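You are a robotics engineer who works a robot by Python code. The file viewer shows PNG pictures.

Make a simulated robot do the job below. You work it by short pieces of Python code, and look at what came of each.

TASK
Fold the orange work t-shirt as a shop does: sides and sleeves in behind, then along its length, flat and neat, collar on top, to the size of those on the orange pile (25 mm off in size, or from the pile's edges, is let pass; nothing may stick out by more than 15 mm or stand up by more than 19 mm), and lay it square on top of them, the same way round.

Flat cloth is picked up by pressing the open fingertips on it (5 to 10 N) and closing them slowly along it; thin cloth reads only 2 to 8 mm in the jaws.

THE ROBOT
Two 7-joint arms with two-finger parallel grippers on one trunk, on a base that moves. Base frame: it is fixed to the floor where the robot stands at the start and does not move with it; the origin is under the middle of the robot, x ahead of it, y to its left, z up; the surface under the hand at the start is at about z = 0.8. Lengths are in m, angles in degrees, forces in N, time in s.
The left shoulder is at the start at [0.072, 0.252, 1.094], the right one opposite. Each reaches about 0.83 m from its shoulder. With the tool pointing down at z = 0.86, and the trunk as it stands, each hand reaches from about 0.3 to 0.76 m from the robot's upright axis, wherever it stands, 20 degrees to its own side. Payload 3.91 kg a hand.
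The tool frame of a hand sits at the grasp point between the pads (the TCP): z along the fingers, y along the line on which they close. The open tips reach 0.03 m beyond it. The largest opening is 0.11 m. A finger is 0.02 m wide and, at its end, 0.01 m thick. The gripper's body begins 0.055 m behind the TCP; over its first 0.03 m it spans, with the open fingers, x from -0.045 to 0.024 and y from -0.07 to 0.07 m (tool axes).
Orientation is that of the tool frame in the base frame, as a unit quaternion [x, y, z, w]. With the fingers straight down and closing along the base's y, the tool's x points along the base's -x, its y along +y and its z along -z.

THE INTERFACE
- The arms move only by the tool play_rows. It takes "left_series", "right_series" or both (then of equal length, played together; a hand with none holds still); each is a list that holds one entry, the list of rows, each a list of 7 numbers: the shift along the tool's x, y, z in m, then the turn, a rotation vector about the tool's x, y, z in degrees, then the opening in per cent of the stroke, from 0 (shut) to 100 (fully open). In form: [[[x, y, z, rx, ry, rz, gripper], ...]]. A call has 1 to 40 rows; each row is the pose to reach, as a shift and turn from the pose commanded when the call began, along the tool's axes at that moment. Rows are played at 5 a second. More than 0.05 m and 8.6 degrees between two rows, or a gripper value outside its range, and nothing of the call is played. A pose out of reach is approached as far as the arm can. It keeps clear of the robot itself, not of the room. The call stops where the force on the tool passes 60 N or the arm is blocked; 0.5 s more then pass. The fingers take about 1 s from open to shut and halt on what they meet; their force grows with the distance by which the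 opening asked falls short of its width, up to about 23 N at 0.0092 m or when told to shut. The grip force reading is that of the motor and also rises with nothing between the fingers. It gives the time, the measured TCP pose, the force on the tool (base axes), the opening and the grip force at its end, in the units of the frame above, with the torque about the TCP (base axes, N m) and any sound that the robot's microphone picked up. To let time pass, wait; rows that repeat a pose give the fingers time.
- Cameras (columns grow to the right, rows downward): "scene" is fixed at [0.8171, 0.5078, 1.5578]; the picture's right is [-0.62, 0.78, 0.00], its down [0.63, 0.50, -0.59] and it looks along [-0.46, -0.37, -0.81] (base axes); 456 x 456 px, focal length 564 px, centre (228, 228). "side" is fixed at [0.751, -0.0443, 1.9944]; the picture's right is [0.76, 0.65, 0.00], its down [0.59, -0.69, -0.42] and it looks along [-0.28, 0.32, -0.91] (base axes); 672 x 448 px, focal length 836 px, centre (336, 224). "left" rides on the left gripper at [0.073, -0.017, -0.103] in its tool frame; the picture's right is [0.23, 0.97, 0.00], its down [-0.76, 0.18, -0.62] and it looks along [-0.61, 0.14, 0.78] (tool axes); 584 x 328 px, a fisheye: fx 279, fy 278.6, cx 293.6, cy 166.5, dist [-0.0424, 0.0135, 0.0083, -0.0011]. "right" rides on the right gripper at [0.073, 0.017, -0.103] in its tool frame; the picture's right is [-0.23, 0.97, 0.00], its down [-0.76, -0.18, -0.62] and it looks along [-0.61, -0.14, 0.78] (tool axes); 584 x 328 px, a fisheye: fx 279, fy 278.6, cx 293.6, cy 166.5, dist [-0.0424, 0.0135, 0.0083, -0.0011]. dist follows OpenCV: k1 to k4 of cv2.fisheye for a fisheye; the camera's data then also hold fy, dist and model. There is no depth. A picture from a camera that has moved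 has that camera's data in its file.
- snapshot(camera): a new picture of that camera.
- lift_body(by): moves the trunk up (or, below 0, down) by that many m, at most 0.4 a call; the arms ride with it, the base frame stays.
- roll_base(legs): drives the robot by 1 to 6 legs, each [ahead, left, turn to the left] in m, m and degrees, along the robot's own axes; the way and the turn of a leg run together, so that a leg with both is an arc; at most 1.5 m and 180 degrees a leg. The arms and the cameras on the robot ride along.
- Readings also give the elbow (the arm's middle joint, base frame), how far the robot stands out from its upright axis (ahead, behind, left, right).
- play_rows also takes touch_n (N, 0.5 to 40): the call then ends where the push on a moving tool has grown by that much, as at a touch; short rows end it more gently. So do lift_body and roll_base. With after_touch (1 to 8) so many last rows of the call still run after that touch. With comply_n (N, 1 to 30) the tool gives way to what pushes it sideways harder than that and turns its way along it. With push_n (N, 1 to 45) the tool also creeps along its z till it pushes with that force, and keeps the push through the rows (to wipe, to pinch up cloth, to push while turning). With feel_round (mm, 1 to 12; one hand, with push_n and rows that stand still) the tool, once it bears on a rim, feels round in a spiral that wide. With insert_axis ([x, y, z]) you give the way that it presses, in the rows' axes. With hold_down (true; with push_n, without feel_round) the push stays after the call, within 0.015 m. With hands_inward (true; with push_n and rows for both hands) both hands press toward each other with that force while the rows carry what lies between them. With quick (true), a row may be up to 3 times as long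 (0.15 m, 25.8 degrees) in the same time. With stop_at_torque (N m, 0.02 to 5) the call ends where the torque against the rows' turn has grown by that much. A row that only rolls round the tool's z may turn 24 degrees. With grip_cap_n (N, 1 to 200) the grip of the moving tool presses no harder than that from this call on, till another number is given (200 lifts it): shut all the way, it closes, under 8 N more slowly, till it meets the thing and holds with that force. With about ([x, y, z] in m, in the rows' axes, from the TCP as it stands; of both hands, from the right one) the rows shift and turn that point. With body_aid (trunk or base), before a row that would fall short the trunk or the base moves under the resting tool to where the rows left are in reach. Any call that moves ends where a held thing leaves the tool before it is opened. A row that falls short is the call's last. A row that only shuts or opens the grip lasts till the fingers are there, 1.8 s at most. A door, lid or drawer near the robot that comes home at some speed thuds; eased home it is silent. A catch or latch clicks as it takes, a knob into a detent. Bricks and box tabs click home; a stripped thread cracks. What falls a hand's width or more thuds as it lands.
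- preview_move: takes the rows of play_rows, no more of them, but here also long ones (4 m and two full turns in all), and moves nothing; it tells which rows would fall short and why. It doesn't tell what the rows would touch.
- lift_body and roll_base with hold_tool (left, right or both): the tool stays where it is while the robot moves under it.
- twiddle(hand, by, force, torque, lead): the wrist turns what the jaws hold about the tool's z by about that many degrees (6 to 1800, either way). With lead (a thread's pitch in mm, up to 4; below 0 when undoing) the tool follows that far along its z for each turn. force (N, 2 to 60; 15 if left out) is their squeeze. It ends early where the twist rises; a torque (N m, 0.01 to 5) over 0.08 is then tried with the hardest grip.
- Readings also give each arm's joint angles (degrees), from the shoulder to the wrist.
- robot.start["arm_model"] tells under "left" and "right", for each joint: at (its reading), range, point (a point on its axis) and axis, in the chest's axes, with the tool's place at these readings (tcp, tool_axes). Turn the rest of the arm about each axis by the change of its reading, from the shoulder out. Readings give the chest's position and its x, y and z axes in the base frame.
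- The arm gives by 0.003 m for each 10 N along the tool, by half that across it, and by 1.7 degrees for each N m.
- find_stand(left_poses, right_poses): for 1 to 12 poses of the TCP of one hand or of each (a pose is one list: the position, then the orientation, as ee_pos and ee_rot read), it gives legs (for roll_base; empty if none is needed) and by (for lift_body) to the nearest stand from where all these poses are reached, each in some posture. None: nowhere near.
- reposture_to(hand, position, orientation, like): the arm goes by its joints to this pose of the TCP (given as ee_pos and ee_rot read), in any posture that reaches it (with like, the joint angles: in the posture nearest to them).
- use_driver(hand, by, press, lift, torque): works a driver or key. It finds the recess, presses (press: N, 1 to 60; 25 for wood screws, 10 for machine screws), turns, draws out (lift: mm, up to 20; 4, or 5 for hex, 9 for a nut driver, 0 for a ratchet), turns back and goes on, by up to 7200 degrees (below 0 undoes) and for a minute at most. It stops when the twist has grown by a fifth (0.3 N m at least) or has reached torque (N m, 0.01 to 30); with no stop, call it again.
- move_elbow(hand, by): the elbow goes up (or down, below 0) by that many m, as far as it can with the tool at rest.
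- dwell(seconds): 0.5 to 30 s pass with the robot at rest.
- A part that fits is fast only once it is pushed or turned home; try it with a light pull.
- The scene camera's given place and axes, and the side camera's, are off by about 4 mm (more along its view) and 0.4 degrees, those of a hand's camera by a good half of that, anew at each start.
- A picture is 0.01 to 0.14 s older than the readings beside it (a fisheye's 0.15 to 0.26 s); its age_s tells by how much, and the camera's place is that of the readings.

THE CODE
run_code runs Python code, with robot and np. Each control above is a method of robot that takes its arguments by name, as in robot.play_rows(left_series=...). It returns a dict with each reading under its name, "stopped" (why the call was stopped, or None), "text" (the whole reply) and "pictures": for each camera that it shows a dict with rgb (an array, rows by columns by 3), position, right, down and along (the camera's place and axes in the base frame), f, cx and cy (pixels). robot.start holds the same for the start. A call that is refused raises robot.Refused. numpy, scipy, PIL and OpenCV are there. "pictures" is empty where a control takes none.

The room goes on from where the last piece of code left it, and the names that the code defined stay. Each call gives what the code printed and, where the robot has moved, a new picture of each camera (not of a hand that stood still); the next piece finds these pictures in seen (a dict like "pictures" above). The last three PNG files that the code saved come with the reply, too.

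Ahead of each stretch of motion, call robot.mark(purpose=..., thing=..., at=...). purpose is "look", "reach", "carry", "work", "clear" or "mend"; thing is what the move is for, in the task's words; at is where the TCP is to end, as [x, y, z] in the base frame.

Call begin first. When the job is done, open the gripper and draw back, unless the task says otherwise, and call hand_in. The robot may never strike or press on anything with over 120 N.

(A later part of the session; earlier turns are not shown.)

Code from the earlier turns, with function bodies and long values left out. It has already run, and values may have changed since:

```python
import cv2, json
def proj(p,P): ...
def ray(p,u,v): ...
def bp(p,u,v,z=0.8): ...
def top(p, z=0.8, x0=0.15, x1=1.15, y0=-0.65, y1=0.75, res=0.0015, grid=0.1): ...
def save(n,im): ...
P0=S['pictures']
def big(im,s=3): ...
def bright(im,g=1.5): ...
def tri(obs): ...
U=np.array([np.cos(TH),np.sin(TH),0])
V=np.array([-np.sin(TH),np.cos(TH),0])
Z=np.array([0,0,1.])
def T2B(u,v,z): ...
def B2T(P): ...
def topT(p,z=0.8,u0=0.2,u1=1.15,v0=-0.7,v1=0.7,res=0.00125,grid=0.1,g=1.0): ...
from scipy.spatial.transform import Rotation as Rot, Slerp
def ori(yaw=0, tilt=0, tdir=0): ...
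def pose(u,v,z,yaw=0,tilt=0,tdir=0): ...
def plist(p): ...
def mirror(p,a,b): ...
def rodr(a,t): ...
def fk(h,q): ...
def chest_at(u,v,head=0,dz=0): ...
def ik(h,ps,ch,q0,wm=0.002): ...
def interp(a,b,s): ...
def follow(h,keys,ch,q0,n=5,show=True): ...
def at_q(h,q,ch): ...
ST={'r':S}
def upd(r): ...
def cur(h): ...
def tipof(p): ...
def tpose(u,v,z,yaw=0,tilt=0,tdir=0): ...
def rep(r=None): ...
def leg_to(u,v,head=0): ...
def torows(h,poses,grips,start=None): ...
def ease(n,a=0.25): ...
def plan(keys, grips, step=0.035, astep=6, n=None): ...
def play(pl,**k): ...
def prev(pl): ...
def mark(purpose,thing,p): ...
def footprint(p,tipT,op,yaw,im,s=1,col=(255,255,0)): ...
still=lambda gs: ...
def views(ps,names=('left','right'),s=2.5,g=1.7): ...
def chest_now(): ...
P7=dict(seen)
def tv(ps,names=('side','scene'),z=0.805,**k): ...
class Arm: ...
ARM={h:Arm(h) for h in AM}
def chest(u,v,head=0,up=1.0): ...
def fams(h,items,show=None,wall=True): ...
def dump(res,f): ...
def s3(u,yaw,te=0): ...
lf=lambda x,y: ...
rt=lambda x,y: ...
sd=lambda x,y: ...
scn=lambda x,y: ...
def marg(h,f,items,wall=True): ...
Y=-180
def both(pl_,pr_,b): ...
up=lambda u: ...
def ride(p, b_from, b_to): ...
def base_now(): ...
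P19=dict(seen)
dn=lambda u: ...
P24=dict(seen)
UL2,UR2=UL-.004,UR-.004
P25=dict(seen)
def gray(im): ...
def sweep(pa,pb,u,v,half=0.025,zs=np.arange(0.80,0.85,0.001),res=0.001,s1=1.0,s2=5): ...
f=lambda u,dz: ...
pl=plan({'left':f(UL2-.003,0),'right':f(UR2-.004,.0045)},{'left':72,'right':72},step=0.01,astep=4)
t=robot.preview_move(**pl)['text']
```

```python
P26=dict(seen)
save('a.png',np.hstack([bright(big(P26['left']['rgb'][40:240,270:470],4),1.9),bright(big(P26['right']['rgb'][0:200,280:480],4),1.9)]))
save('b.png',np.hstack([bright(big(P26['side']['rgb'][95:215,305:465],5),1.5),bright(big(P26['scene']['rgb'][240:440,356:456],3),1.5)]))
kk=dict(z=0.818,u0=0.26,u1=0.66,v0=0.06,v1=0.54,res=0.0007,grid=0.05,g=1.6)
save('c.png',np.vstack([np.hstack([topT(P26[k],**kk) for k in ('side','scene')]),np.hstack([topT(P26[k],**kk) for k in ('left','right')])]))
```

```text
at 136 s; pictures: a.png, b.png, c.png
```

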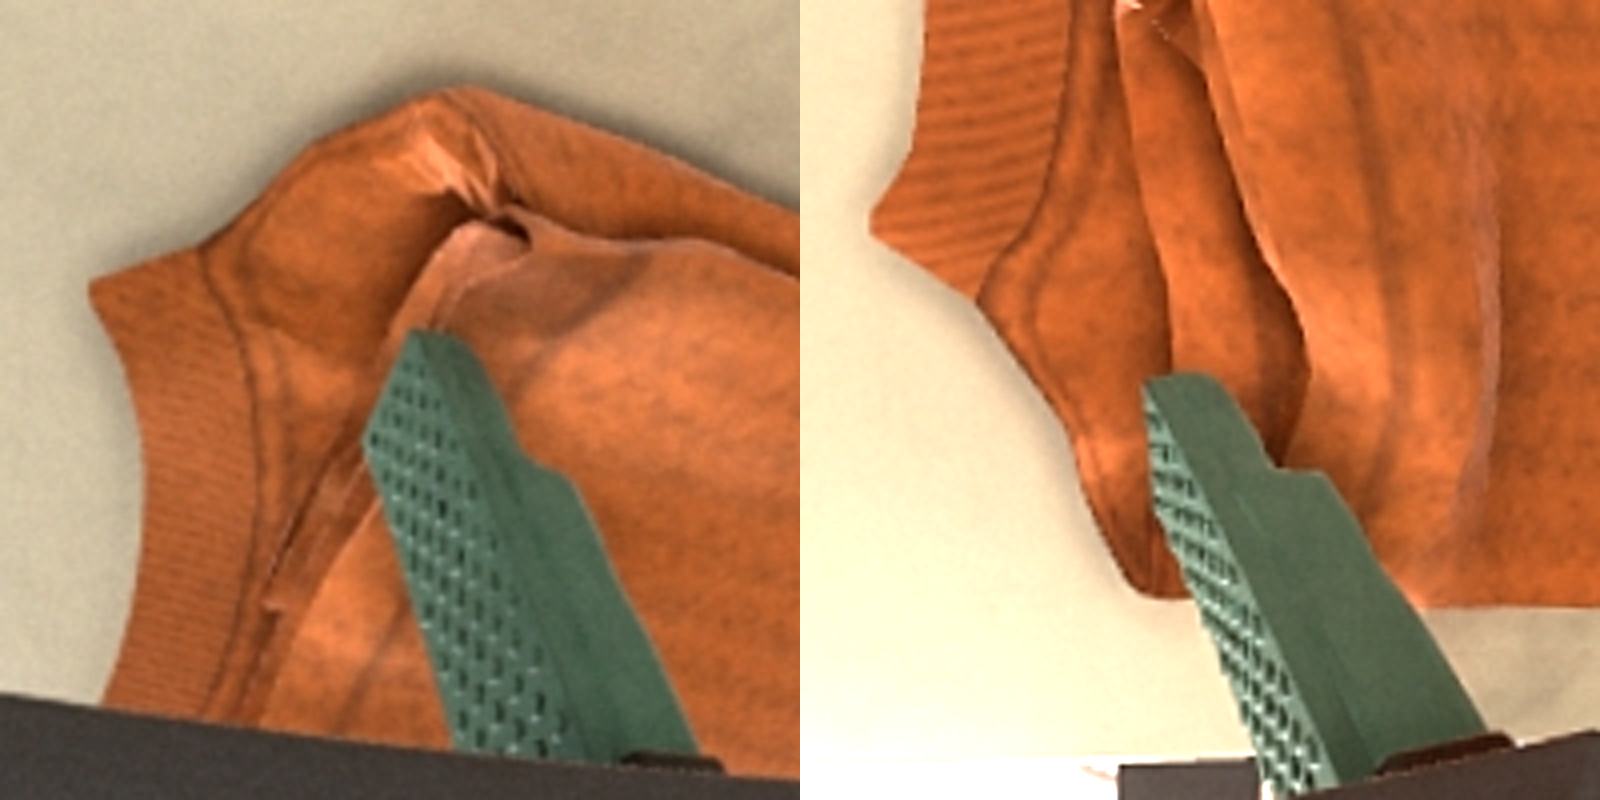

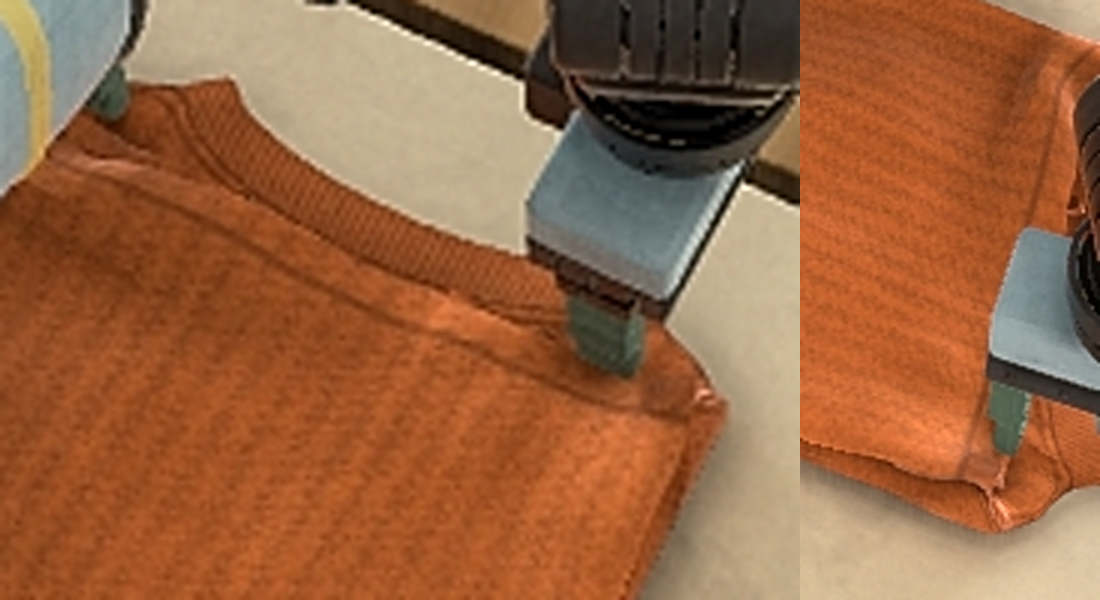

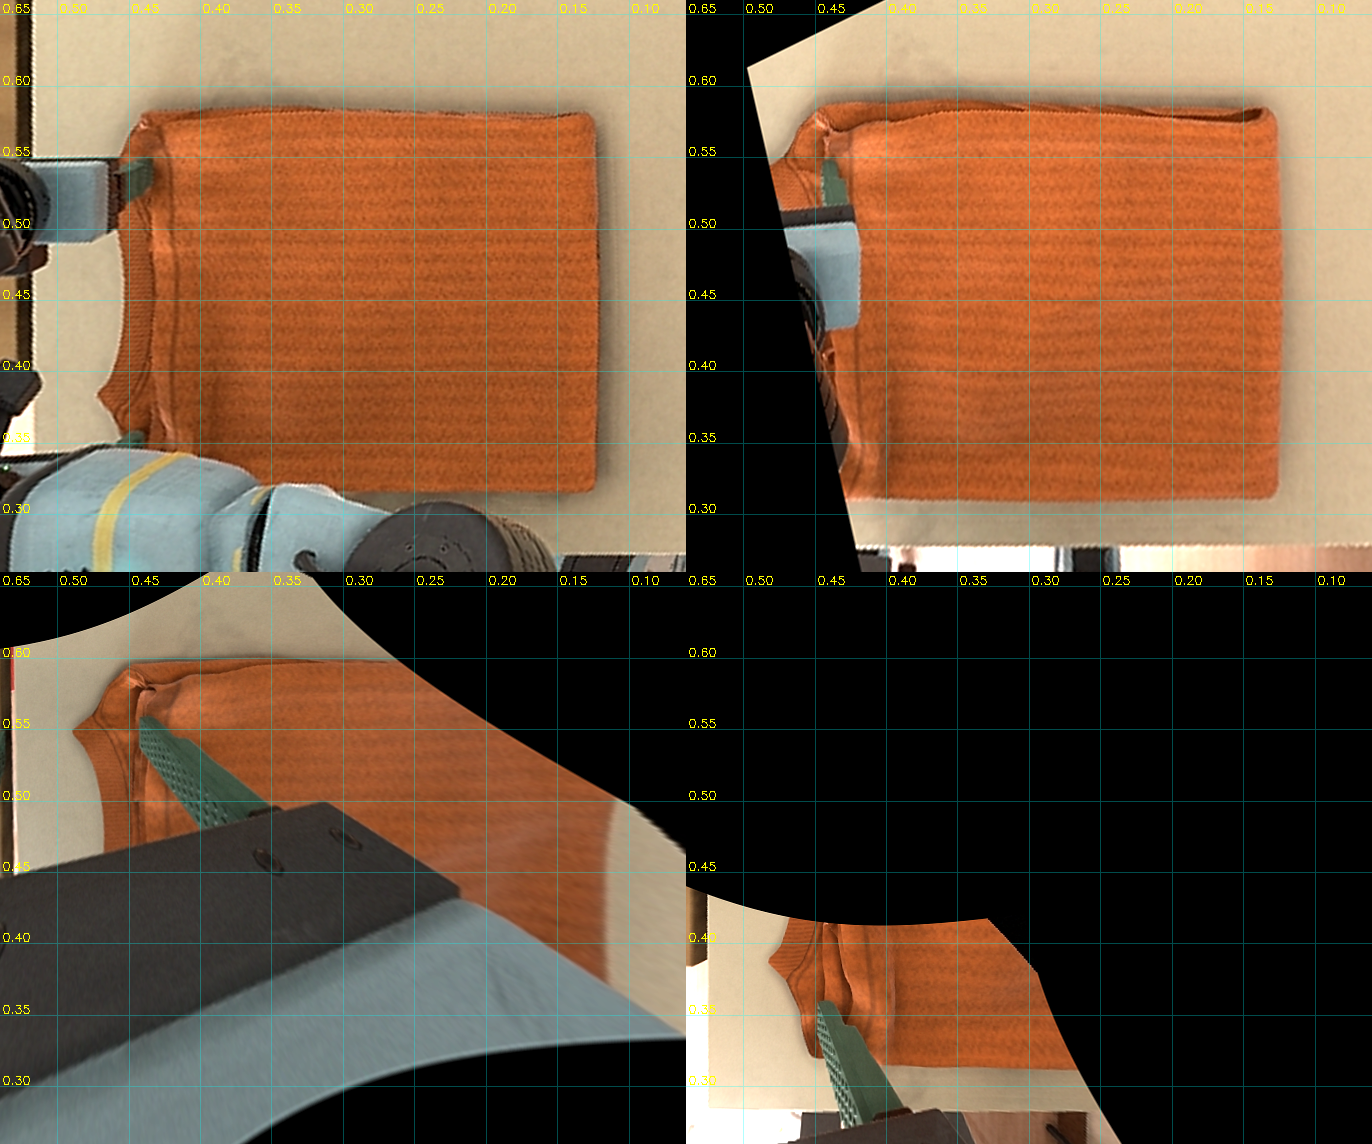

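```python
def tp2(u,v,z,yaw,tilt=0,tdir=0,splay=0):
    # splay: extra lean about the closing axis (tool y)
    R=ori(yaw,tilt,tdir)*Rot.from_rotvec([0,np.radians(splay),0]); return (T2B(u,v,z)-R.apply([0,0,0.03]),R)
print(B2T(tp2(.54,.37,.8,Y,0,0,5)[1].apply([0,0,1])))
def scanwall(h,f,items):
    a=ARM[h]; out=[];ev=[]
    for ps,ch in items:
        Q,E=a.sols(ps,ch,72)
        if len(Q)==0: out.append(-99); ev.append(0); continue
        q=Q[f*72:(f+1)*72]; e=E[f*72:(f+1)*72]; m=a.margin(q)
        ec=(e[:,:1]*U+e[:,1:2]*V+e[:,2:]*Z-ch[0])@ch[1]
        ok=(e[:,2]>0.97)&((np.abs(ec[:,1])>0.235)|(ec[:,0]>0.24))
        ev.append(round(float(e[:,1].min()),2)); out.append(int(np.where(ok&(e[:,1]>-0.53),m,-90).max()))
    return out,ev
path=lambda v,sp:[tp2(.30,v,1.055,-90,0,0,sp),tp2(.42,v,.96,-90,-10,0,sp),tp2(.55,v,.865,-90,-30,0,sp),tp2(.53,v,.87,-90,12,0,sp),tp2(.74,v,.87,-90,12,0,sp)]
for b in [(u,v,h,1) for u in (0.02,0.09) for v in (-0.04,-0.10,-0.16) for h in (-25,-35,-45,-55)]:
    ch=chest(*b)
    print(b,scanwall('left',1,[(p,ch) for p in path(-.295,-5)])[0],scanwall('right',0,[(p,ch) for p in path(-.457,5)]))
```

```text
[ 8.71557427e-02  9.82996831e-18 -9.96194698e-01]
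(0.02, -0.04, -25, 1) [21, 27, -99, 25, -99] ([-6, 31, -99, 45, -99], [-0.61, -0.54, 0, -0.5, 0])
(0.02, -0.04, -35, 1) [32, 41, -99, 40, -99] ([9, 30, -99, 22, -99], [-0.58, -0.49, 0, -0.42, 0])
(0.02, -0.04, -45, 1) [30, 42, 35, 42, 32] ([32, 10, -99, -99, -99], [-0.55, -0.39, 0, 0, 0])
(0.02, -0.04, -55, 1) [21, 33, 41, 41, 50] ([33, -99, -99, -99, -99], [-0.5, 0, 0, 0, 0])
(0.02, -0.1, -25, 1) [30, 38, -99, 37, -99] ([-12, 2, -99, 32, -99], [-0.66, -0.59, 0, -0.55, 0])
(0.02, -0.1, -35, 1) [26, 42, 34, 42, 25] ([0, 30, -99, 23, -99], [-0.63, -0.54, 0, -0.49, 0])
(0.02, -0.1, -45, 1) [17, 32, 38, 40, 49] ([15, 14, -99, -99, -99], [-0.6, -0.47, 0, 0, 0])
(0.02, -0.1, -55, 1) [9, 22, 42, 30, 49] ([28, -99, -99, -99, -99], [-0.56, 0, 0, 0, 0])
(0.02, -0.16, -25, 1) [21, 41, 31, 43, -99] ([-9, -3, -99, 22, -99], [-0.7, -0.63, 0, -0.59, 0])
(0.02, -0.16, -35, 1) [13, 31, 38, 40, 48] ([-1, 6, -99, 20, -99], [-0.68, -0.58, 0, -0.54, 0])
(0.02, -0.16, -45, 1) [5, 21, 40, 30, 49] ([-25, 12, -99, -99, -99], [-0.64, -0.53, 0, 0, 0])
(0.02, -0.16, -55, 1) [-2, 12, 44, 21, 51] ([-16, -99, -99, -99, -99], [-0.61, 0, 0, 0, 0])
(0.09, -0.04, -25, 1) [15, 26, -99, 26, -99] ([-14, 4, -99, 32, -99], [-0.62, -0.58, 0, -0.56, 0])
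(0.09, -0.04, -35, 1) [24, 38, 35, 38, 33] ([0, 27, -99, 42, -99], [-0.6, -0.54, 0, -0.51, 0])
(0.09, -0.04, -45, 1) [28, 36, 43, 39, 46] ([19, 30, -99, 23, -99], [-0.57, -0.5, 0, -0.45, 0])
(0.09, -0.04, -55, 1) [20, 26, 46, 33, 47] ([36, 14, -99, -99, -99], [-0.53, -0.43, 0, 0, 0])
(0.09, -0.1, -25, 1) [23, 36, 30, 36, 26] ([-20, -6, -99, 18, -99], [-0.67, -0.63, 0, -0.6, 0])
(0.09, -0.1, -35, 1) [23, 33, 41, 39, 47] ([-6, 5, -99, 30, -99], [-0.65, -0.59, 0, -0.56, 0])
(0.09, -0.1, -45, 1) [15, 24, 44, 31, 46] ([8, 26, -99, 23, -99], [-0.62, -0.55, 0, -0.51, 0])
(0.09, -0.1, -55, 1) [8, 14, 47, 22, 46] ([23, 15, -99, 3, -99], [-0.59, -0.49, 0, -0.43, 0])
(0.09, -0.16, -25, 1) [17, 31, 38, 39, 40] ([-14, -9, -99, 11, -99], [-0.72, -0.67, 0, -0.64, 0])
(0.09, -0.16, -35, 1) [10, 22, 42, 30, 47] ([-3, 0, -99, 20, -99], [-0.7, -0.63, 0, -0.61, 0])
(0.09, -0.16, -45, 1) [3, 13, 44, 21, 48] ([6, 9, -99, 17, -99], [-0.67, -0.59, 0, -0.56, 0])
(0.09, -0.16, -55, 1) [-3, 4, 41, 12, 46] ([15, 8, -99, 4, -99], [-0.64, -0.55, 0, -0.5, 0])
at 136 s; pictures: none, as the robot has not moved
```

```python
path=lambda v,sp:[tp2(.45,v,.955,-90,10,0,sp),tp2(.50,v,.91,-90,0,0,sp),tp2(.55,v,.865,-90,-12,0,sp),tp2(.52,v,.87,-90,12,0,sp),tp2(.73,v,.87,-90,15,0,sp)]
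rows=[]
for b in [(u,v,h,up) for up in (1,0.5,0) for u in (0.03,0.07,0.11,0.14) for v in (-0.02,-0.06,-0.10,-0.14) for h in (-10,-17,-24,-31)]:
    ch=chest(*b)
    l=scanwall('left',1,[(p,ch) for p in path(-.295,-5)])[0]; rr,ev=scanwall('right',0,[(p,ch) for p in path(-.457,5)])
    rows.append((min(l[:3]+rr[:3]),min(l+rr),b,l,rr,ev))
for x in sorted(rows,key=lambda x:-x[1])[:10]: print(x)
print()
for x in sorted(rows,key=lambda x:-x[0])[:12]: print(x)
```

```text
(-4, -4, (0.14, -0.02, -31, 0), [24, 31, 35, 29, 35], [-4, 10, 29, 1, 22], [-0.6, -0.58, -0.52, -0.58, -0.42])
(-5, -5, (0.14, -0.06, -17, 1), [15, 19, 17, 18, 8], [-5, -2, 9, 15, 42], [-0.64, -0.62, -0.56, -0.62, -0.49])
(-7, -7, (0.14, -0.06, -31, 0), [28, 35, 41, 33, 40], [-7, 1, 19, -5, 25], [-0.63, -0.61, -0.56, -0.62, -0.47])
(-8, -8, (0.14, -0.14, -31, 0.5), [16, 24, 38, 23, 41], [-8, -4, 2, -7, 16], [-0.69, -0.65, -0.59, -0.66, -0.49])
(-8, -8, (0.11, -0.02, -24, 0), [18, 23, 25, 22, 21], [-8, 5, 28, -2, 27], [-0.61, -0.58, -0.53, -0.59, -0.43])
(-9, -9, (0.14, -0.06, -10, 0.5), [8, 11, 10, 11, 0], [-7, -9, 3, -8, 27], [-0.65, -0.64, -0.6, -0.64, -0.56])
(-9, -9, (0.14, -0.1, -31, 0.5), [25, 32, 42, 31, 41], [-9, -2, 11, -8, 16], [-0.66, -0.63, -0.56, -0.63, -0.45])
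(-10, -10, (0.11, -0.1, -17, 1), [23, 27, 24, 26, 15], [-10, -4, 5, -5, 27], [-0.67, -0.63, -0.57, -0.64, -0.47])
(-10, -10, (0.14, -0.02, -17, 0.5), [8, 13, 12, 12, 2], [-10, -6, 13, -4, 48], [-0.61, -0.59, -0.55, -0.6, -0.49])
(-11, -11, (0.14, -0.1, -10, 1), [15, 18, 15, 17, 4], [-11, -1, 0, -1, 34], [-0.68, -0.66, -0.61, -0.66, -0.56])

(8, -99, (0.14, -0.02, -31, 1), [24, 30, 30, 28, 27], [8, 25, 33, 33, -99], [-0.58, -0.54, -0.45, -0.55, 0])
(7, -99, (0.11, -0.02, -24, 1), [18, 21, 18, 20, -99], [7, 17, 33, 30, -99], [-0.59, -0.55, -0.46, -0.56, 0])
(7, -99, (0.07, -0.02, -31, 0), [29, 34, 35, 33, 32], [7, 32, 22, 19, -99], [-0.58, -0.54, -0.44, -0.56, 0])
(6, -99, (0.14, -0.02, -24, 1), [16, 21, 19, 19, 11], [6, 10, 35, 26, -99], [-0.59, -0.56, -0.5, -0.57, 0])
(4, -99, (0.03, -0.02, -24, 0), [23, 25, 21, 25, -99], [4, 31, 21, 17, -99], [-0.58, -0.54, -0.42, -0.56, 0])
(3, -99, (0.11, -0.06, -31, 1), [32, 37, 38, 35, 34], [3, 13, 25, 29, -99], [-0.6, -0.56, -0.45, -0.57, 0])
(3, -99, (0.07, -0.06, -31, 0.5), [34, 40, 40, 37, 37], [3, 20, 17, 19, -99], [-0.6, -0.56, -0.42, -0.57, 0])
(3, -99, (0.07, -0.06, -31, 0), [30, 35, 41, 37, 40], [3, 13, 24, 5, -99], [-0.61, -0.57, -0.48, -0.59, 0])
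(2, -99, (0.07, -0.06, -24, 1), [27, 29, 24, 28, -99], [2, 13, 21, 26, -99], [-0.61, -0.56, -0.43, -0.57, 0])
(2, -99, (0.11, -0.02, -31, 0.5), [26, 32, 34, 30, 31], [2, 22, 29, 23, -99], [-0.58, -0.55, -0.46, -0.56, 0])
(1, -99, (0.11, -0.02, -17, 1), [10, 12, 2, 11, -99], [1, 9, 35, 25, -99], [-0.6, -0.57, -0.5, -0.58, 0])
(1, -99, (0.14, -0.02, -17, 1), [9, 12, 7, 11, -99], [1, 5, 35, 21, 33], [-0.6, -0.58, -0.53, -0.59, -0.44])
at 136 s; pictures: none, as the robot has not moved
```

```python
SP=5
def pair(uc,vc,z,yaw,tilt=0,half=0.0835,dzr=0.004):
    # both hands about a common middle; tilt about the line between the hands (+ = fingers lean away from the hanging side)
    a=np.radians(yaw+180); e=np.array([np.cos(a),np.sin(a)]); td=yaw+90
    L=tp2(uc+half*e[0],vc+half*e[1],z,yaw,tilt,td,-SP); R=tp2(uc-half*e[0],vc-half*e[1],z+dzr,yaw,tilt,td,SP)
    return L,R
def pk(lst): return {'left':[p[0] for p in lst],'right':[p[1] for p in lst]}
print([np.round(B2T(tipof(p)),3) for p in pair(.4595,.375,.83,-180)],[np.round(B2T(tipof(p)),3) for p in pair(.5,-.377,.83,-90,10)],B2T(pair(.5,-.377,.83,-90,10)[0][1].apply([0,0,1])))
pl=plan(pk([pair(.456,.47,.862,-180,-8),pair(.4595,.385,.862,-180),pair(.4595,.375,.835,-180)]),{'left':[72,80,100,100],'right':[72,80,100,100]},step=0.025)
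prev(pl)
bn=base_now(); C1=(-0.10,0.0,-31); C2=(0.095,0.0,-31)
top_=[ride(p,C1,bn) for p in pair(.23,-.377,1.05,-90,15)]
print([np.round(B2T(tipof(p)),3) for p in top_])
seq=[pair(.4595,.375,.81,-180),pair(.4595,.29,.91,-180,0),pair(.4595,.21,1.0,-180,0),pair(.465,.19,1.045,-165,3),pair(.48,.18,1.05,-115,10),top_]
for i,h in enumerate(['left','right']):
    q=follow(h,[cur(h)]+[s[i] for s in seq],chest_now(),ST['r'][h+'_joint angles'])
    q=follow(h,[pair(.23,-.377,1.05,-90,15)[i],pair(.23,-.377,.97,-90,10)[i]],chest(*C1),q)
    q=follow(h,[pair(.425,-.377,.97,-90,10)[i],pair(.49,-.377,.91,-90,0)[i],pair(.55,-.377,.865,-90,-5)[i]],chest(*C2),q)
X,e=tri([(P7['side'],113,168),(P7['scene'],389,173)]); print('leg plate low',B2T(X),e)
X,e=tri([(P7['side'],80,133),(P7['scene'],410,125)]); print('leg plate top',B2T(X),e)
```

```text
[array([0.543, 0.375, 0.83 ]), array([0.376, 0.375, 0.834])] [array([ 0.5  , -0.294,  0.83 ]), array([ 0.5  , -0.46 ,  0.834])] [ 0.17298739 -0.08715574 -0.98106026]
7 rows: every row is in reach
[array([0.467, 0.216, 1.05 ]), array([0.54 , 0.065, 1.054])]
left [0.55 0.38 0.84] q [  88   17  -96   75   81  -77 -115] err 0.0000 0.0 worst 0.0000 elbow [0.42 0.63 1.12]
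left [0.55 0.29 0.94] q [  99    6  -97   70   91  -83 -111] err 0.0000 0.0 worst 0.0000 elbow [0.43 0.56 1.18]
left [0.55 0.21 1.03] q [ 109   -8  -97   54  101  -88 -113] err 0.0000 0.0 worst 0.0000 elbow [0.42 0.48 1.24]
left [0.55 0.21 1.07] q [114  -5 -96  59 106 -86 -97] err 0.0000 0.0 worst 0.0000 elbow [0.42 0.5  1.27]
left [0.51 0.26 1.08] q [117  11 -97  91  95 -76 -30] err 0.0000 0.0 worst 0.0000 elbow [0.43 0.59 1.28]
left [0.46 0.21 1.08] q [ 122   -3 -100   91   91  -83   34] err 0.0000 0.0 worst 0.0000 elbow [0.41 0.51 1.31]
left [ 0.22 -0.29  1.  ] q [ 110   -1 -101   91   83  -80   33] err 0.0000 0.0 worst 0.0000 elbow [ 0.32 -0.    1.24]
left [ 0.49 -0.29  0.94] q [ 99   5 -97  77  84 -76  15] err 0.0000 0.0 worst 0.0000 elbow [0.54 0.03 1.18]
left [ 0.55 -0.29  0.89] q [ 92   4 -93  59  85 -75  -3] err 0.0000 0.0 worst 0.0000 elbow [0.53 0.03 1.14]
right [0.37 0.38 0.84] q [  87    2 -105  100 -117   79   98] err 0.0000 0.0 worst 0.0000 elbow [0.37 0.07 1.11]
right [0.37 0.29 0.94] q [ 103   17 -104  119 -105   80   99] err 0.0000 0.0 worst 0.0000 elbow [ 0.37 -0.01  1.2 ]
right [0.37 0.21 1.03] q [ 117   33 -101  130  -91   80   91] err 0.0000 0.0 worst 0.0000 elbow [ 0.33 -0.09  1.27]
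right [0.38 0.17 1.08] q [ 124   39 -101  130  -84   83   69] err 0.0000 0.0 worst 0.0000 elbow [ 0.3  -0.12  1.31]
right [0.44 0.1  1.08] q [ 122   50 -100  124  -90   82    3] err 0.0000 0.0 worst 0.0000 elbow [ 0.26 -0.17  1.28]
right [0.53 0.06 1.08] q [114  51 -93 102 -85  76 -71] err 0.0000 0.0 worst 0.0000 elbow [ 0.26 -0.17  1.25]
right [ 0.22 -0.46  1.  ] q [105  48 -94  98 -90  74 -71] err 0.0000 0.0 worst 0.0000 elbow [-0.11 -0.55  1.22]
right [ 0.49 -0.46  0.94] q [100  28 -96  69 -87  79 -81] err 0.0000 0.0 worst 0.0000 elbow [ 0.19 -0.5   1.19]
right [ 0.55 -0.46  0.9 ] q [  94    2  -95   20  -85   83 -103] err 0.0000 0.0 worst 0.0000 elbow [ 0.28 -0.38  1.15]
leg plate low [-0.02080209  0.27230224  0.59436101] [array([-0.5, -2.1]), array([-1.5,  0.9])]
leg plate top [-0.06383942  0.27353867  0.70108988] [array([-1.1, -6.3]), array([-4.9,  2.7])]
at 136 s; pictures: scene, side
```

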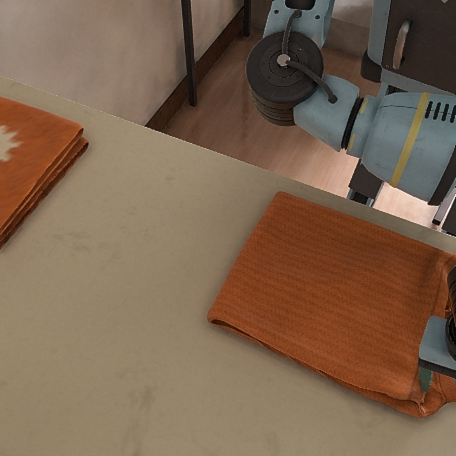

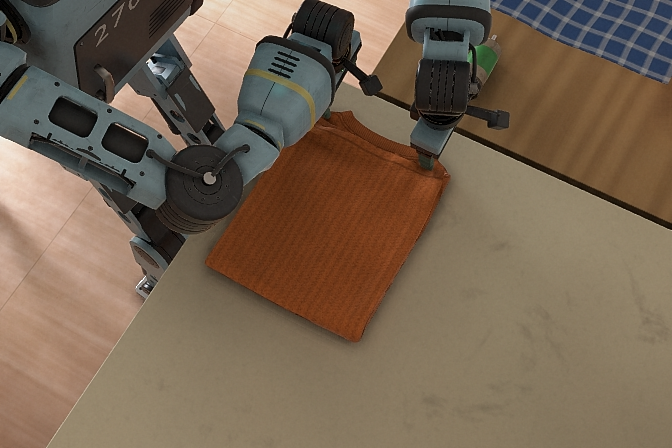

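```python
mark('reach','orange work t-shirt',pair(.4595,.375,.81,-180)[0])
r=play(pl)
```

```text
t 137.5 stopped None
left tip [0.543  0.3757 0.8352] zax [-0.09  0.   -1.  ] F [ 0.   0.  -0.5] open 0.1079 ff 0.0 q [  88   19  -93   78   80  -80 -114] elb [0.42 0.64 1.12]
right tip [0.3761 0.3748 0.8389] zax [ 0.08  0.   -1.  ] F [0.5 0.6 0.3] open 0.1079 ff 0.0 q [  85    3 -100  102 -118   85   97] elb [0.36 0.07 1.1 ]
base [0.043 0.337] -5.3 chest [0.058 0.34  1.228] [0.9548, 0.1148, -0.2741] [-0.477, 0.037]
at 137 s; pictures: scene, right, left, side
```

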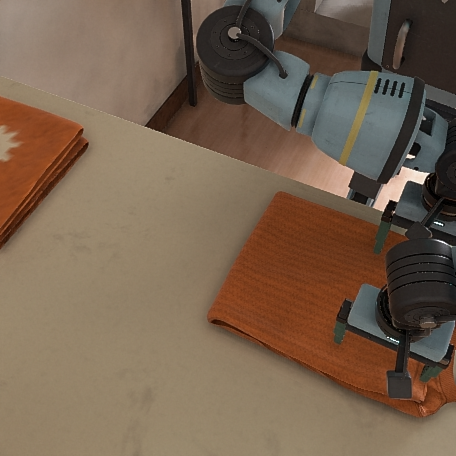

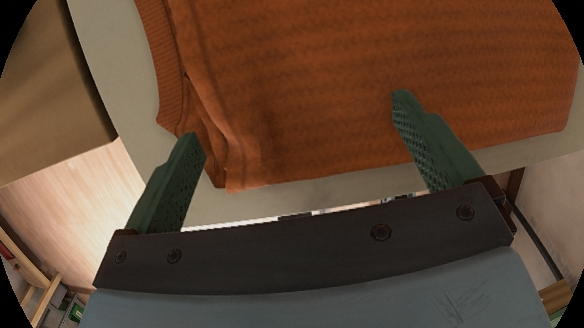

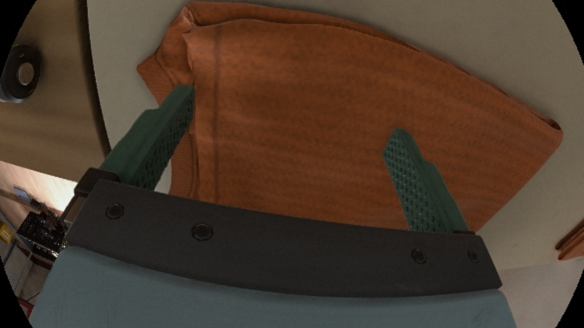

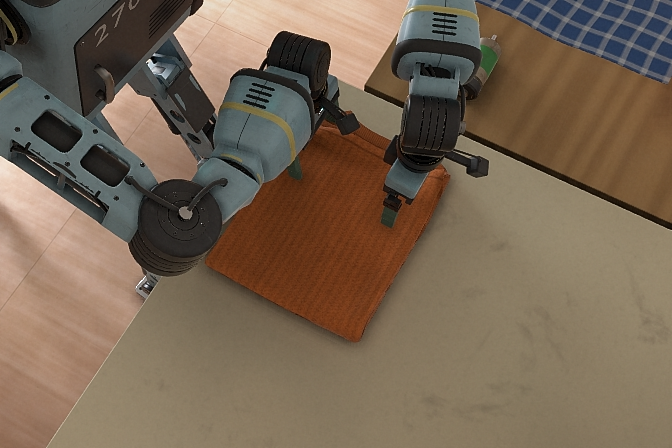

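```python
P27=dict(seen)
a=bright(big(P27['left']['rgb'],2.4),1.7); footprint(P27['left'],(.543,.366,.822),.108,Y,a,2.4)
b=bright(big(P27['right']['rgb'],2.4),1.7); footprint(P27['right'],(.376,.366,.826),.108,Y,b,2.4); save('a.png',np.vstack([a[:520],b[:560]]))
for u,v in [(.36,.2),(.45,.2),(.55,.2),(.45,.25),(.55,.27),(.45,.15)]: print('packet',u,v,sweep(P26['side'],P26['scene'],u,v,half=0.02,zs=np.arange(0.81,0.845,0.001)))
for u,v in [(.45,.3),(.45,.35),(.45,.39),(.5,.36),(.4,.36),(.55,.36)]: print('packet',u,v,sweep(P26['side'],P26['scene'],u,v,half=0.02,zs=np.arange(0.81,0.845,0.001)))
```

```text
packet 0.36 0.2 (np.float64(0.826), 0.35)
packet 0.45 0.2 (np.float64(0.821), 0.55)
packet 0.55 0.2 (np.float64(0.823), 0.41)
packet 0.45 0.25 (np.float64(0.825), 0.58)
packet 0.55 0.27 (np.float64(0.822), 0.72)
packet 0.45 0.15 (np.float64(0.822), 0.63)
packet 0.45 0.3 (np.float64(0.825), 0.61)
packet 0.45 0.35 (np.float64(0.821), 0.53)
packet 0.45 0.39 (np.float64(0.818), 0.45)
packet 0.5 0.36 (np.float64(0.819), 0.57)
packet 0.4 0.36 (np.float64(0.824), 0.6)
packet 0.55 0.36 (np.float64(0.817), 0.59)
at 137 s; pictures: a.png
```

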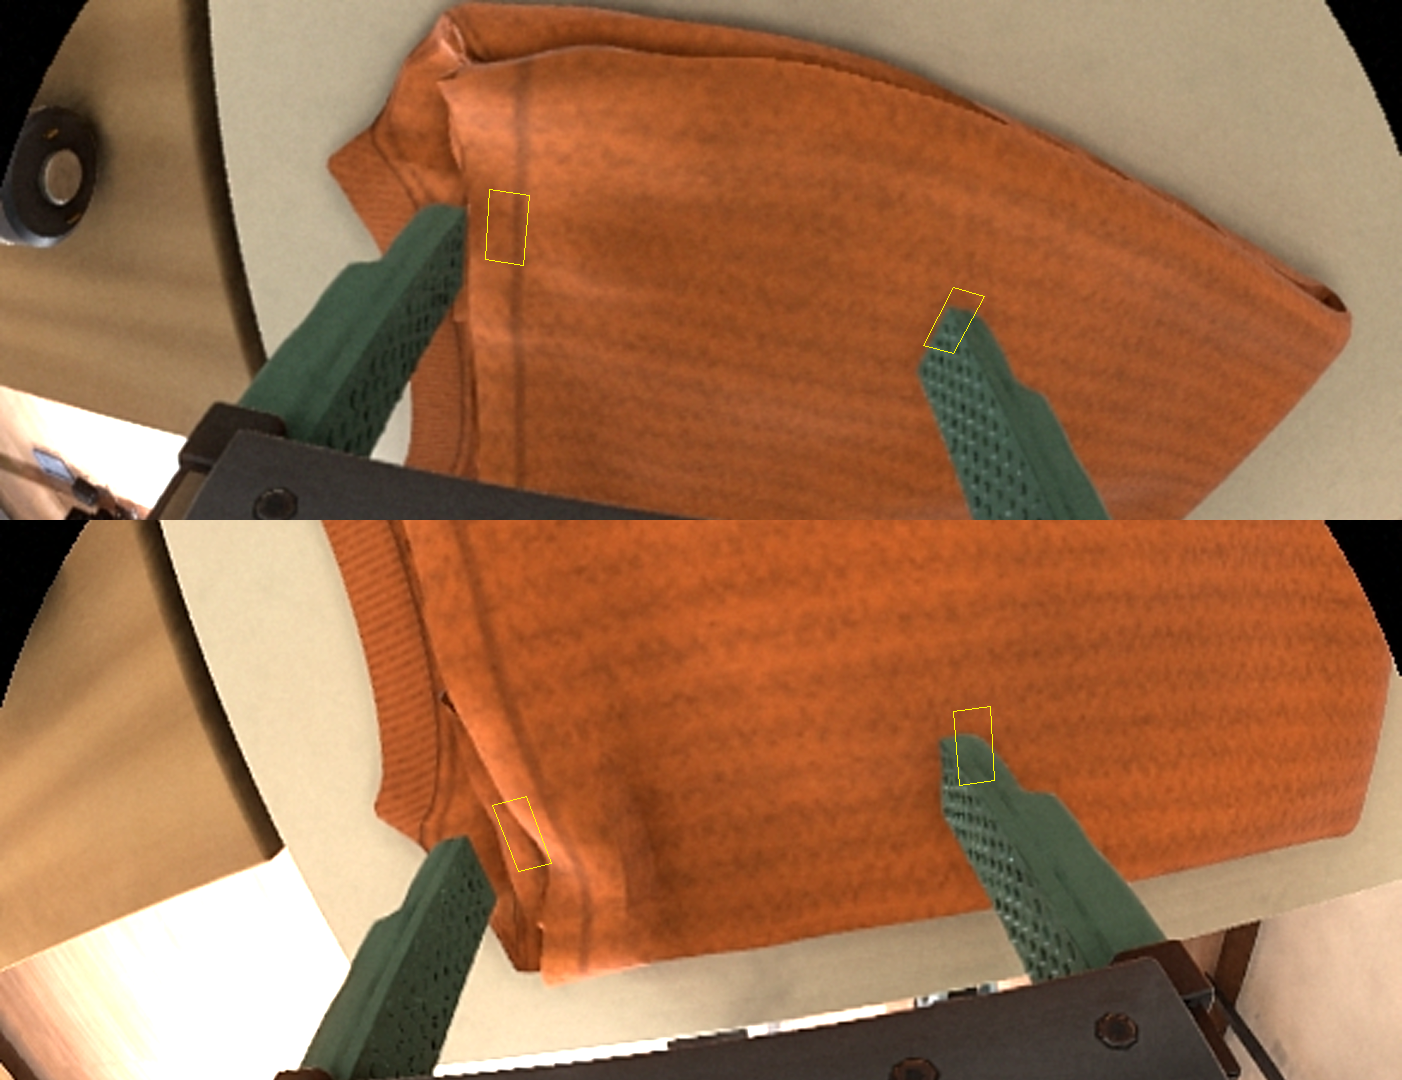

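```python
def pr2(vc,z):
    L,R=pair(.4595,vc,z,-180); return ((L[0]+V*0.001,L[1]),(R[0]-V*0.001,R[1]))
r=play(plan(pk([pr2(.364,.834),pr2(.364,.818)]),{'left':100,'right':100},n=5))
r=play({'left_series':still([100]*7),'right_series':still([100]*7)},push_n=8)
if min(r['left_force'][2],r['right_force'][2])>5:
    gs=[90,80,70,60,50,40,30,0]
    r=play({'left_series':still(gs),'right_series':still(gs)},push_n=8)
```

```text
t 138.8 stopped None
left tip [0.5423 0.3646 0.8182] zax [-0.08 -0.01 -1.  ] F [ 0.2 -0.4  0.2] open 0.1079 ff 0.0 q [  87   16  -93   75   79  -79 -115] elb [0.41 0.63 1.11]
right tip [0.3763 0.3627 0.822 ] zax [ 0.09 -0.01 -1.  ] F [0.2 0.7 0.7] open 0.1079 ff 0.1 q [  84    5 -101  102 -120   84   96] elb [0.36 0.06 1.09]
base [0.043 0.337] -5.3 chest [0.058 0.34  1.228] [0.9549, 0.1148, -0.2737] [-0.477, 0.037]
t 140.7 stopped None
left tip [0.5422 0.3645 0.8083] zax [-0.08 -0.01 -1.  ] F [2.2 0.  7.8] open 0.1079 ff 0.4 q [  86   16  -93   74   78  -78 -115] elb [0.41 0.62 1.11]
right tip [0.3769 0.363  0.8124] zax [ 0.09 -0.01 -1.  ] F [ 0.6 -0.3  6.4] open 0.1079 ff 0.2 q [  83    5 -102  101 -120   83   96] elb [0.36 0.06 1.09]
base [0.043 0.337] -5.3 chest [0.057 0.34  1.228] [0.9552, 0.1149, -0.2729] [-0.477, 0.037]
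t 145.0 stopped None
left tip [0.5408 0.3636 0.81  ] zax [-0.09 -0.01 -1.  ] F [-0.5 -0.5  8.2] open 0.0165 ff 21.6 q [  86   16  -93   74   78  -78 -116] elb [0.41 0.62 1.11]
right tip [0.3776 0.3634 0.814 ] zax [ 0.09  0.   -1.  ] F [1.3 0.5 9.2] open 0.0154 ff 23.0 q [  83    5 -102  102 -121   83   96] elb [0.36 0.06 1.09]
base [0.043 0.337] -5.3 chest [0.057 0.34  1.228] [0.9552, 0.1149, -0.2729] [-0.477, 0.037]
at 145 s; pictures: scene, right, left, side
```

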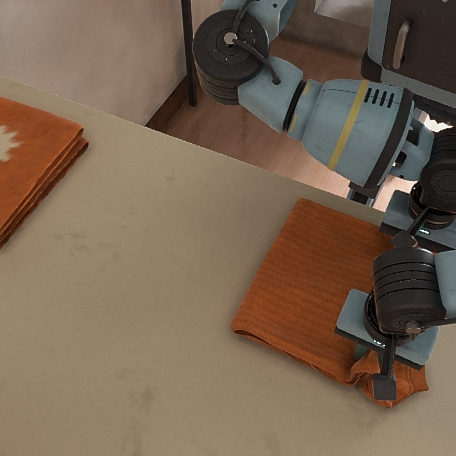

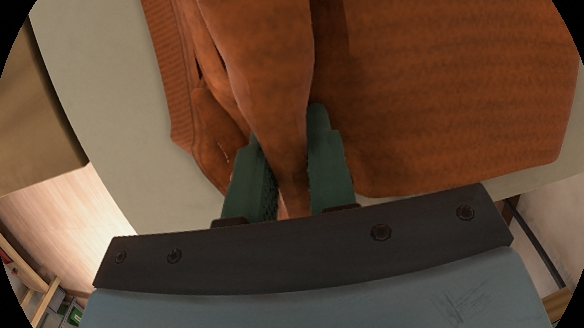

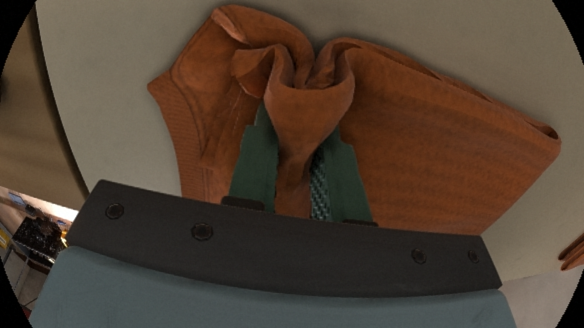

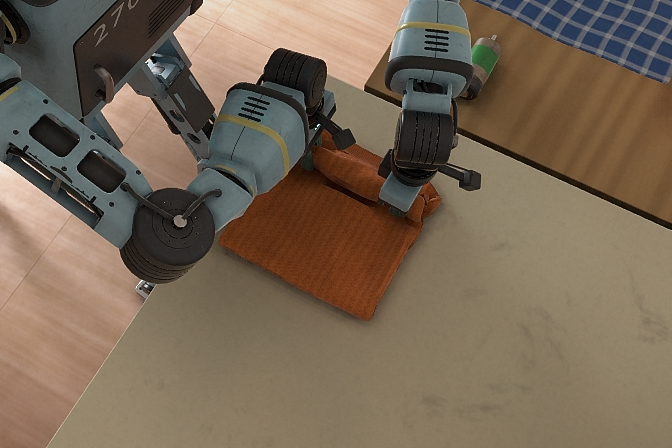

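```python
P28=dict(seen)
save('a.png',np.hstack([bright(big(P28['left']['rgb'][0:230,130:400],3),2.0),bright(big(P28['right']['rgb'][0:230,130:400],3),2.0)]))
kk=dict(z=0.815,u0=0.26,u1=0.66,v0=0.06,v1=0.54,res=0.0007,grid=0.05,g=1.6)
save('c.png',np.hstack([topT(P28[k],**kk) for k in ('side','scene')]))
```

```text
at 145 s; pictures: a.png, c.png
```

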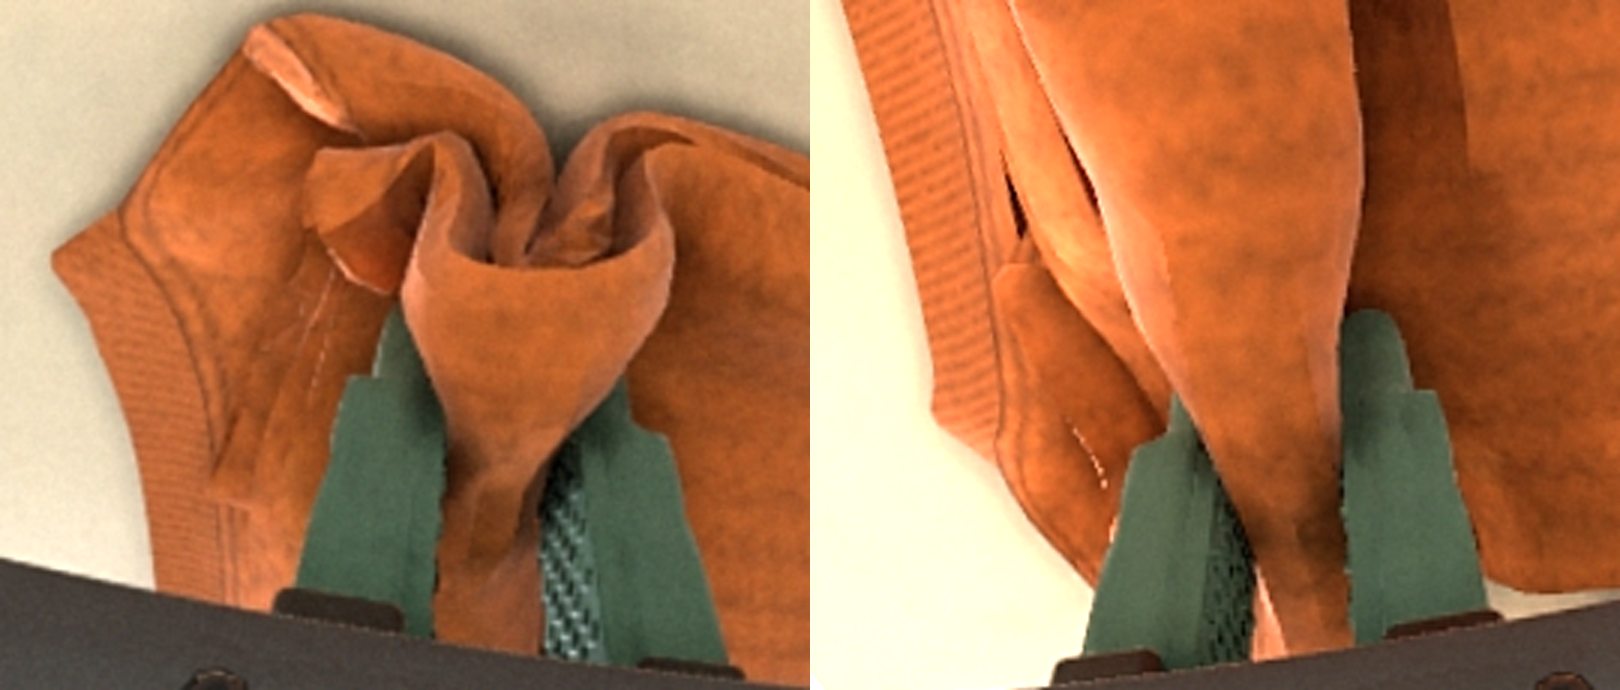

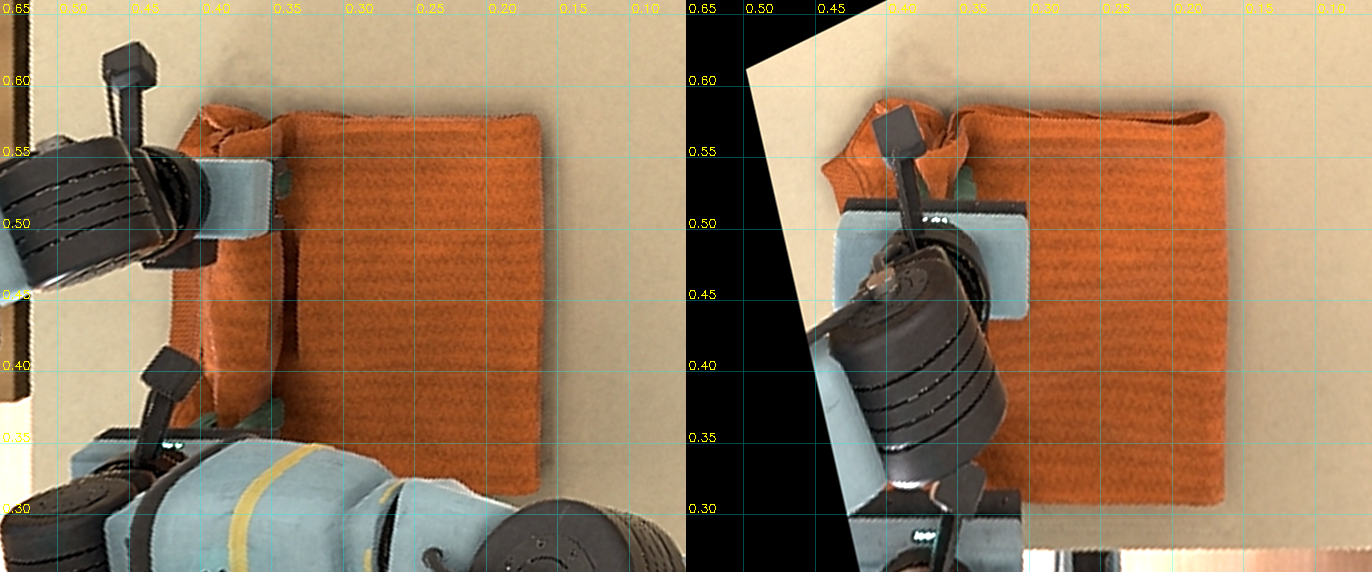

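```python
HF=0.082
for C2 in [(0.11,0.0,-31),(0.12,0.02,-29),(0.12,0.0,-28),(0.13,0.02,-31),(0.12,0.01,-26)]:
    ch=chest(*C2)
    seq=[pair(.425,-.377,1.05,-90,15,HF),pair(.425,-.377,.97,-90,10,HF),pair(.49,-.377,.91,-90,0,HF),pair(.555,-.377,.865,-90,-5,HF),pair(.63,-.377,.87,-90,12,HF)]
    print(C2,scanwall('left',1,[(p[0],ch) for p in seq])[0],scanwall('right',0,[(p[1],ch) for p in seq]))
mark('carry','orange work t-shirt',pair(.55,-.377,.865,-90,-5,HF)[0])
pl=plan(pk([pair(.4595,.361,.835,-180,0,HF),pair(.4595,.30,.91,-180,0,HF),pair(.4595,.225,.995,-180,0,HF),pair(.4595,.205,1.04,-178,0,HF)]),{'left':0,'right':0},step=0.02)
t=robot.preview_move(**pl)['text']; print(t,len(pl['left_series'][0]))
if 'every row' in t: r=play(pl)
```

```text
(0.11, 0.0, -31) [20, 21, 27, 26, 26] ([10, 16, 40, 30, 18], [-0.56, -0.56, -0.51, -0.42, -0.39])
(0.12, 0.02, -29) [13, 15, 20, 19, 18] ([14, 21, 40, 37, 30], [-0.55, -0.55, -0.51, -0.43, -0.41])
(0.12, 0.0, -28) [15, 17, 22, 22, 21] ([3, 9, 40, 38, 38], [-0.57, -0.57, -0.53, -0.46, -0.44])
(0.13, 0.02, -31) [15, 16, 22, 22, 22] ([17, 21, 39, 36, 31], [-0.54, -0.54, -0.5, -0.42, -0.41])
(0.12, 0.01, -26) [12, 13, 18, 16, 15] ([4, 14, 41, 38, 43], [-0.56, -0.56, -0.53, -0.46, -0.45])
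every row is in reach 18
t 151.2 stopped None
left tip [0.5422 0.2069 1.0348] zax [-0.09  0.   -1.  ] F [-0.3 -0.3 -0.7] open 0.0157 ff 19.5 q [ 106   -9  -83   53   90  -98 -110] elb [0.42 0.48 1.23]
right tip [0.3772 0.2028 1.0406] zax [ 0.09 -0.   -1.  ] F [ 0.7  0.7 -0.9] open 0.0145 ff 22.7 q [104  34 -80 130 -91  98  88] elb [ 0.33 -0.1   1.22]
base [0.043 0.337] -5.3 chest [0.058 0.34  1.229] [0.9553, 0.1149, -0.2725] [-0.477, 0.037]
at 152 s; pictures: scene, right, left, side
```

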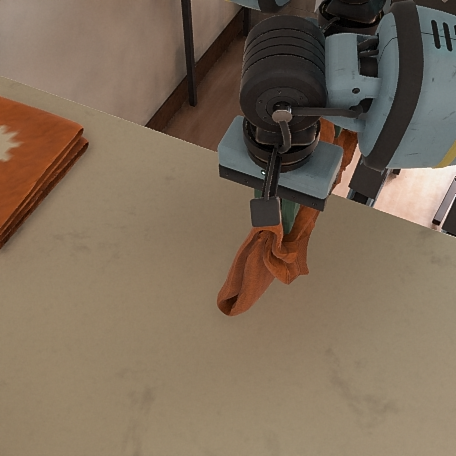

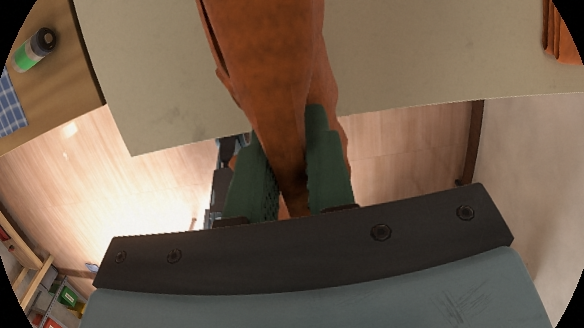

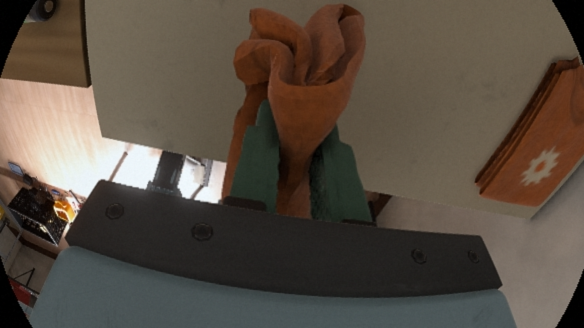

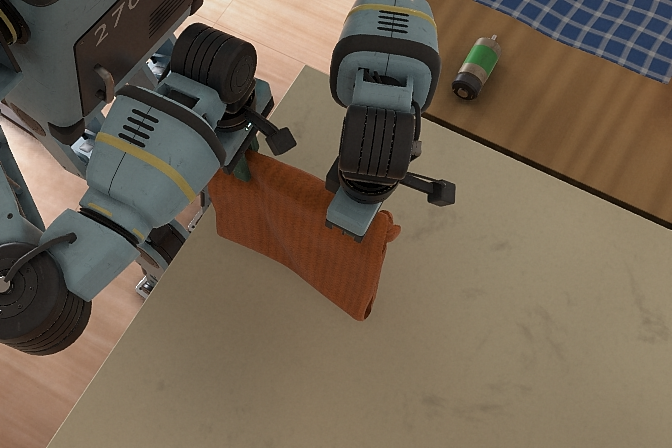

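```python
P29=dict(seen); rep()
X,e=tri([(P29['side'],365,319),(P29['scene'],228,314)]); print('bottom far corner',np.round(B2T(X),3),e)
save('a.png',np.hstack([bright(big(P29['side']['rgb'][140:340,195:415],3.5),1.5),bright(big(P29['scene']['rgb'][130:330,180:400],3.5),1.5)]))
bn=base_now(); C1=(-0.075,0.02,-31); C2=(0.125,0.02,-31)
top_=[ride(p,C1,bn) for p in pair(.225,-.377,1.055,-90,15,HF)]
print([np.round(B2T(tipof(p)),3) for p in top_])
seq=[pair(.463,.195,1.053,-160,3,HF),pair(.478,.16,1.055,-115,10,HF),top_]
pl=plan(pk(seq),{'left':0,'right':0},step=0.02,astep=4.5)
prev(pl)
# spacing between the tips along the rows
def tips(pl,h):
    p0,R0=cur(h); return np.array([p0+R0.apply(x[:3])+(R0*Rot.from_rotvec(np.radians(x[3:6]))).apply([0,0,.03]) for x in pl[h+'_series'][0]])
print(np.round(np.linalg.norm(tips(pl,'left')-tips(pl,'right'),axis=1),4))
```

```text
t 151.2 stopped None
left tip [0.5422 0.2069 1.0348] zax [-0.09  0.   -1.  ] F [-0.3 -0.3 -0.7] open 0.0157 ff 19.5 q [ 106   -9  -83   53   90  -98 -110] elb [0.42 0.48 1.23]
right tip [0.3772 0.2028 1.0406] zax [ 0.09 -0.   -1.  ] F [ 0.7  0.7 -0.9] open 0.0145 ff 22.7 q [104  34 -80 130 -91  98  88] elb [ 0.33 -0.1   1.22]
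base [0.043 0.337] -5.3 chest [0.058 0.34  1.229] [0.9553, 0.1149, -0.2725] [-0.477, 0.037]
bottom far corner [0.574 0.158 0.84 ] [array([-0.9, -1.7]), array([-1.6,  1.1])]
[array([0.449, 0.183, 1.055]), array([0.521, 0.035, 1.059])]
31 rows: every row is in reach
[0.165  0.1648 0.1647 0.1647 0.1647 0.1644 0.1634 0.1622 0.161  0.16
 0.1594 0.1592 0.1594 0.1601 0.1612 0.1626 0.164  0.1652 0.1658 0.1659
 0.1656 0.165  0.1642 0.1633 0.1626 0.1622 0.1622 0.1625 0.163  0.1635
 0.164 ]
at 153 s; pictures: scene, side, a.png
```

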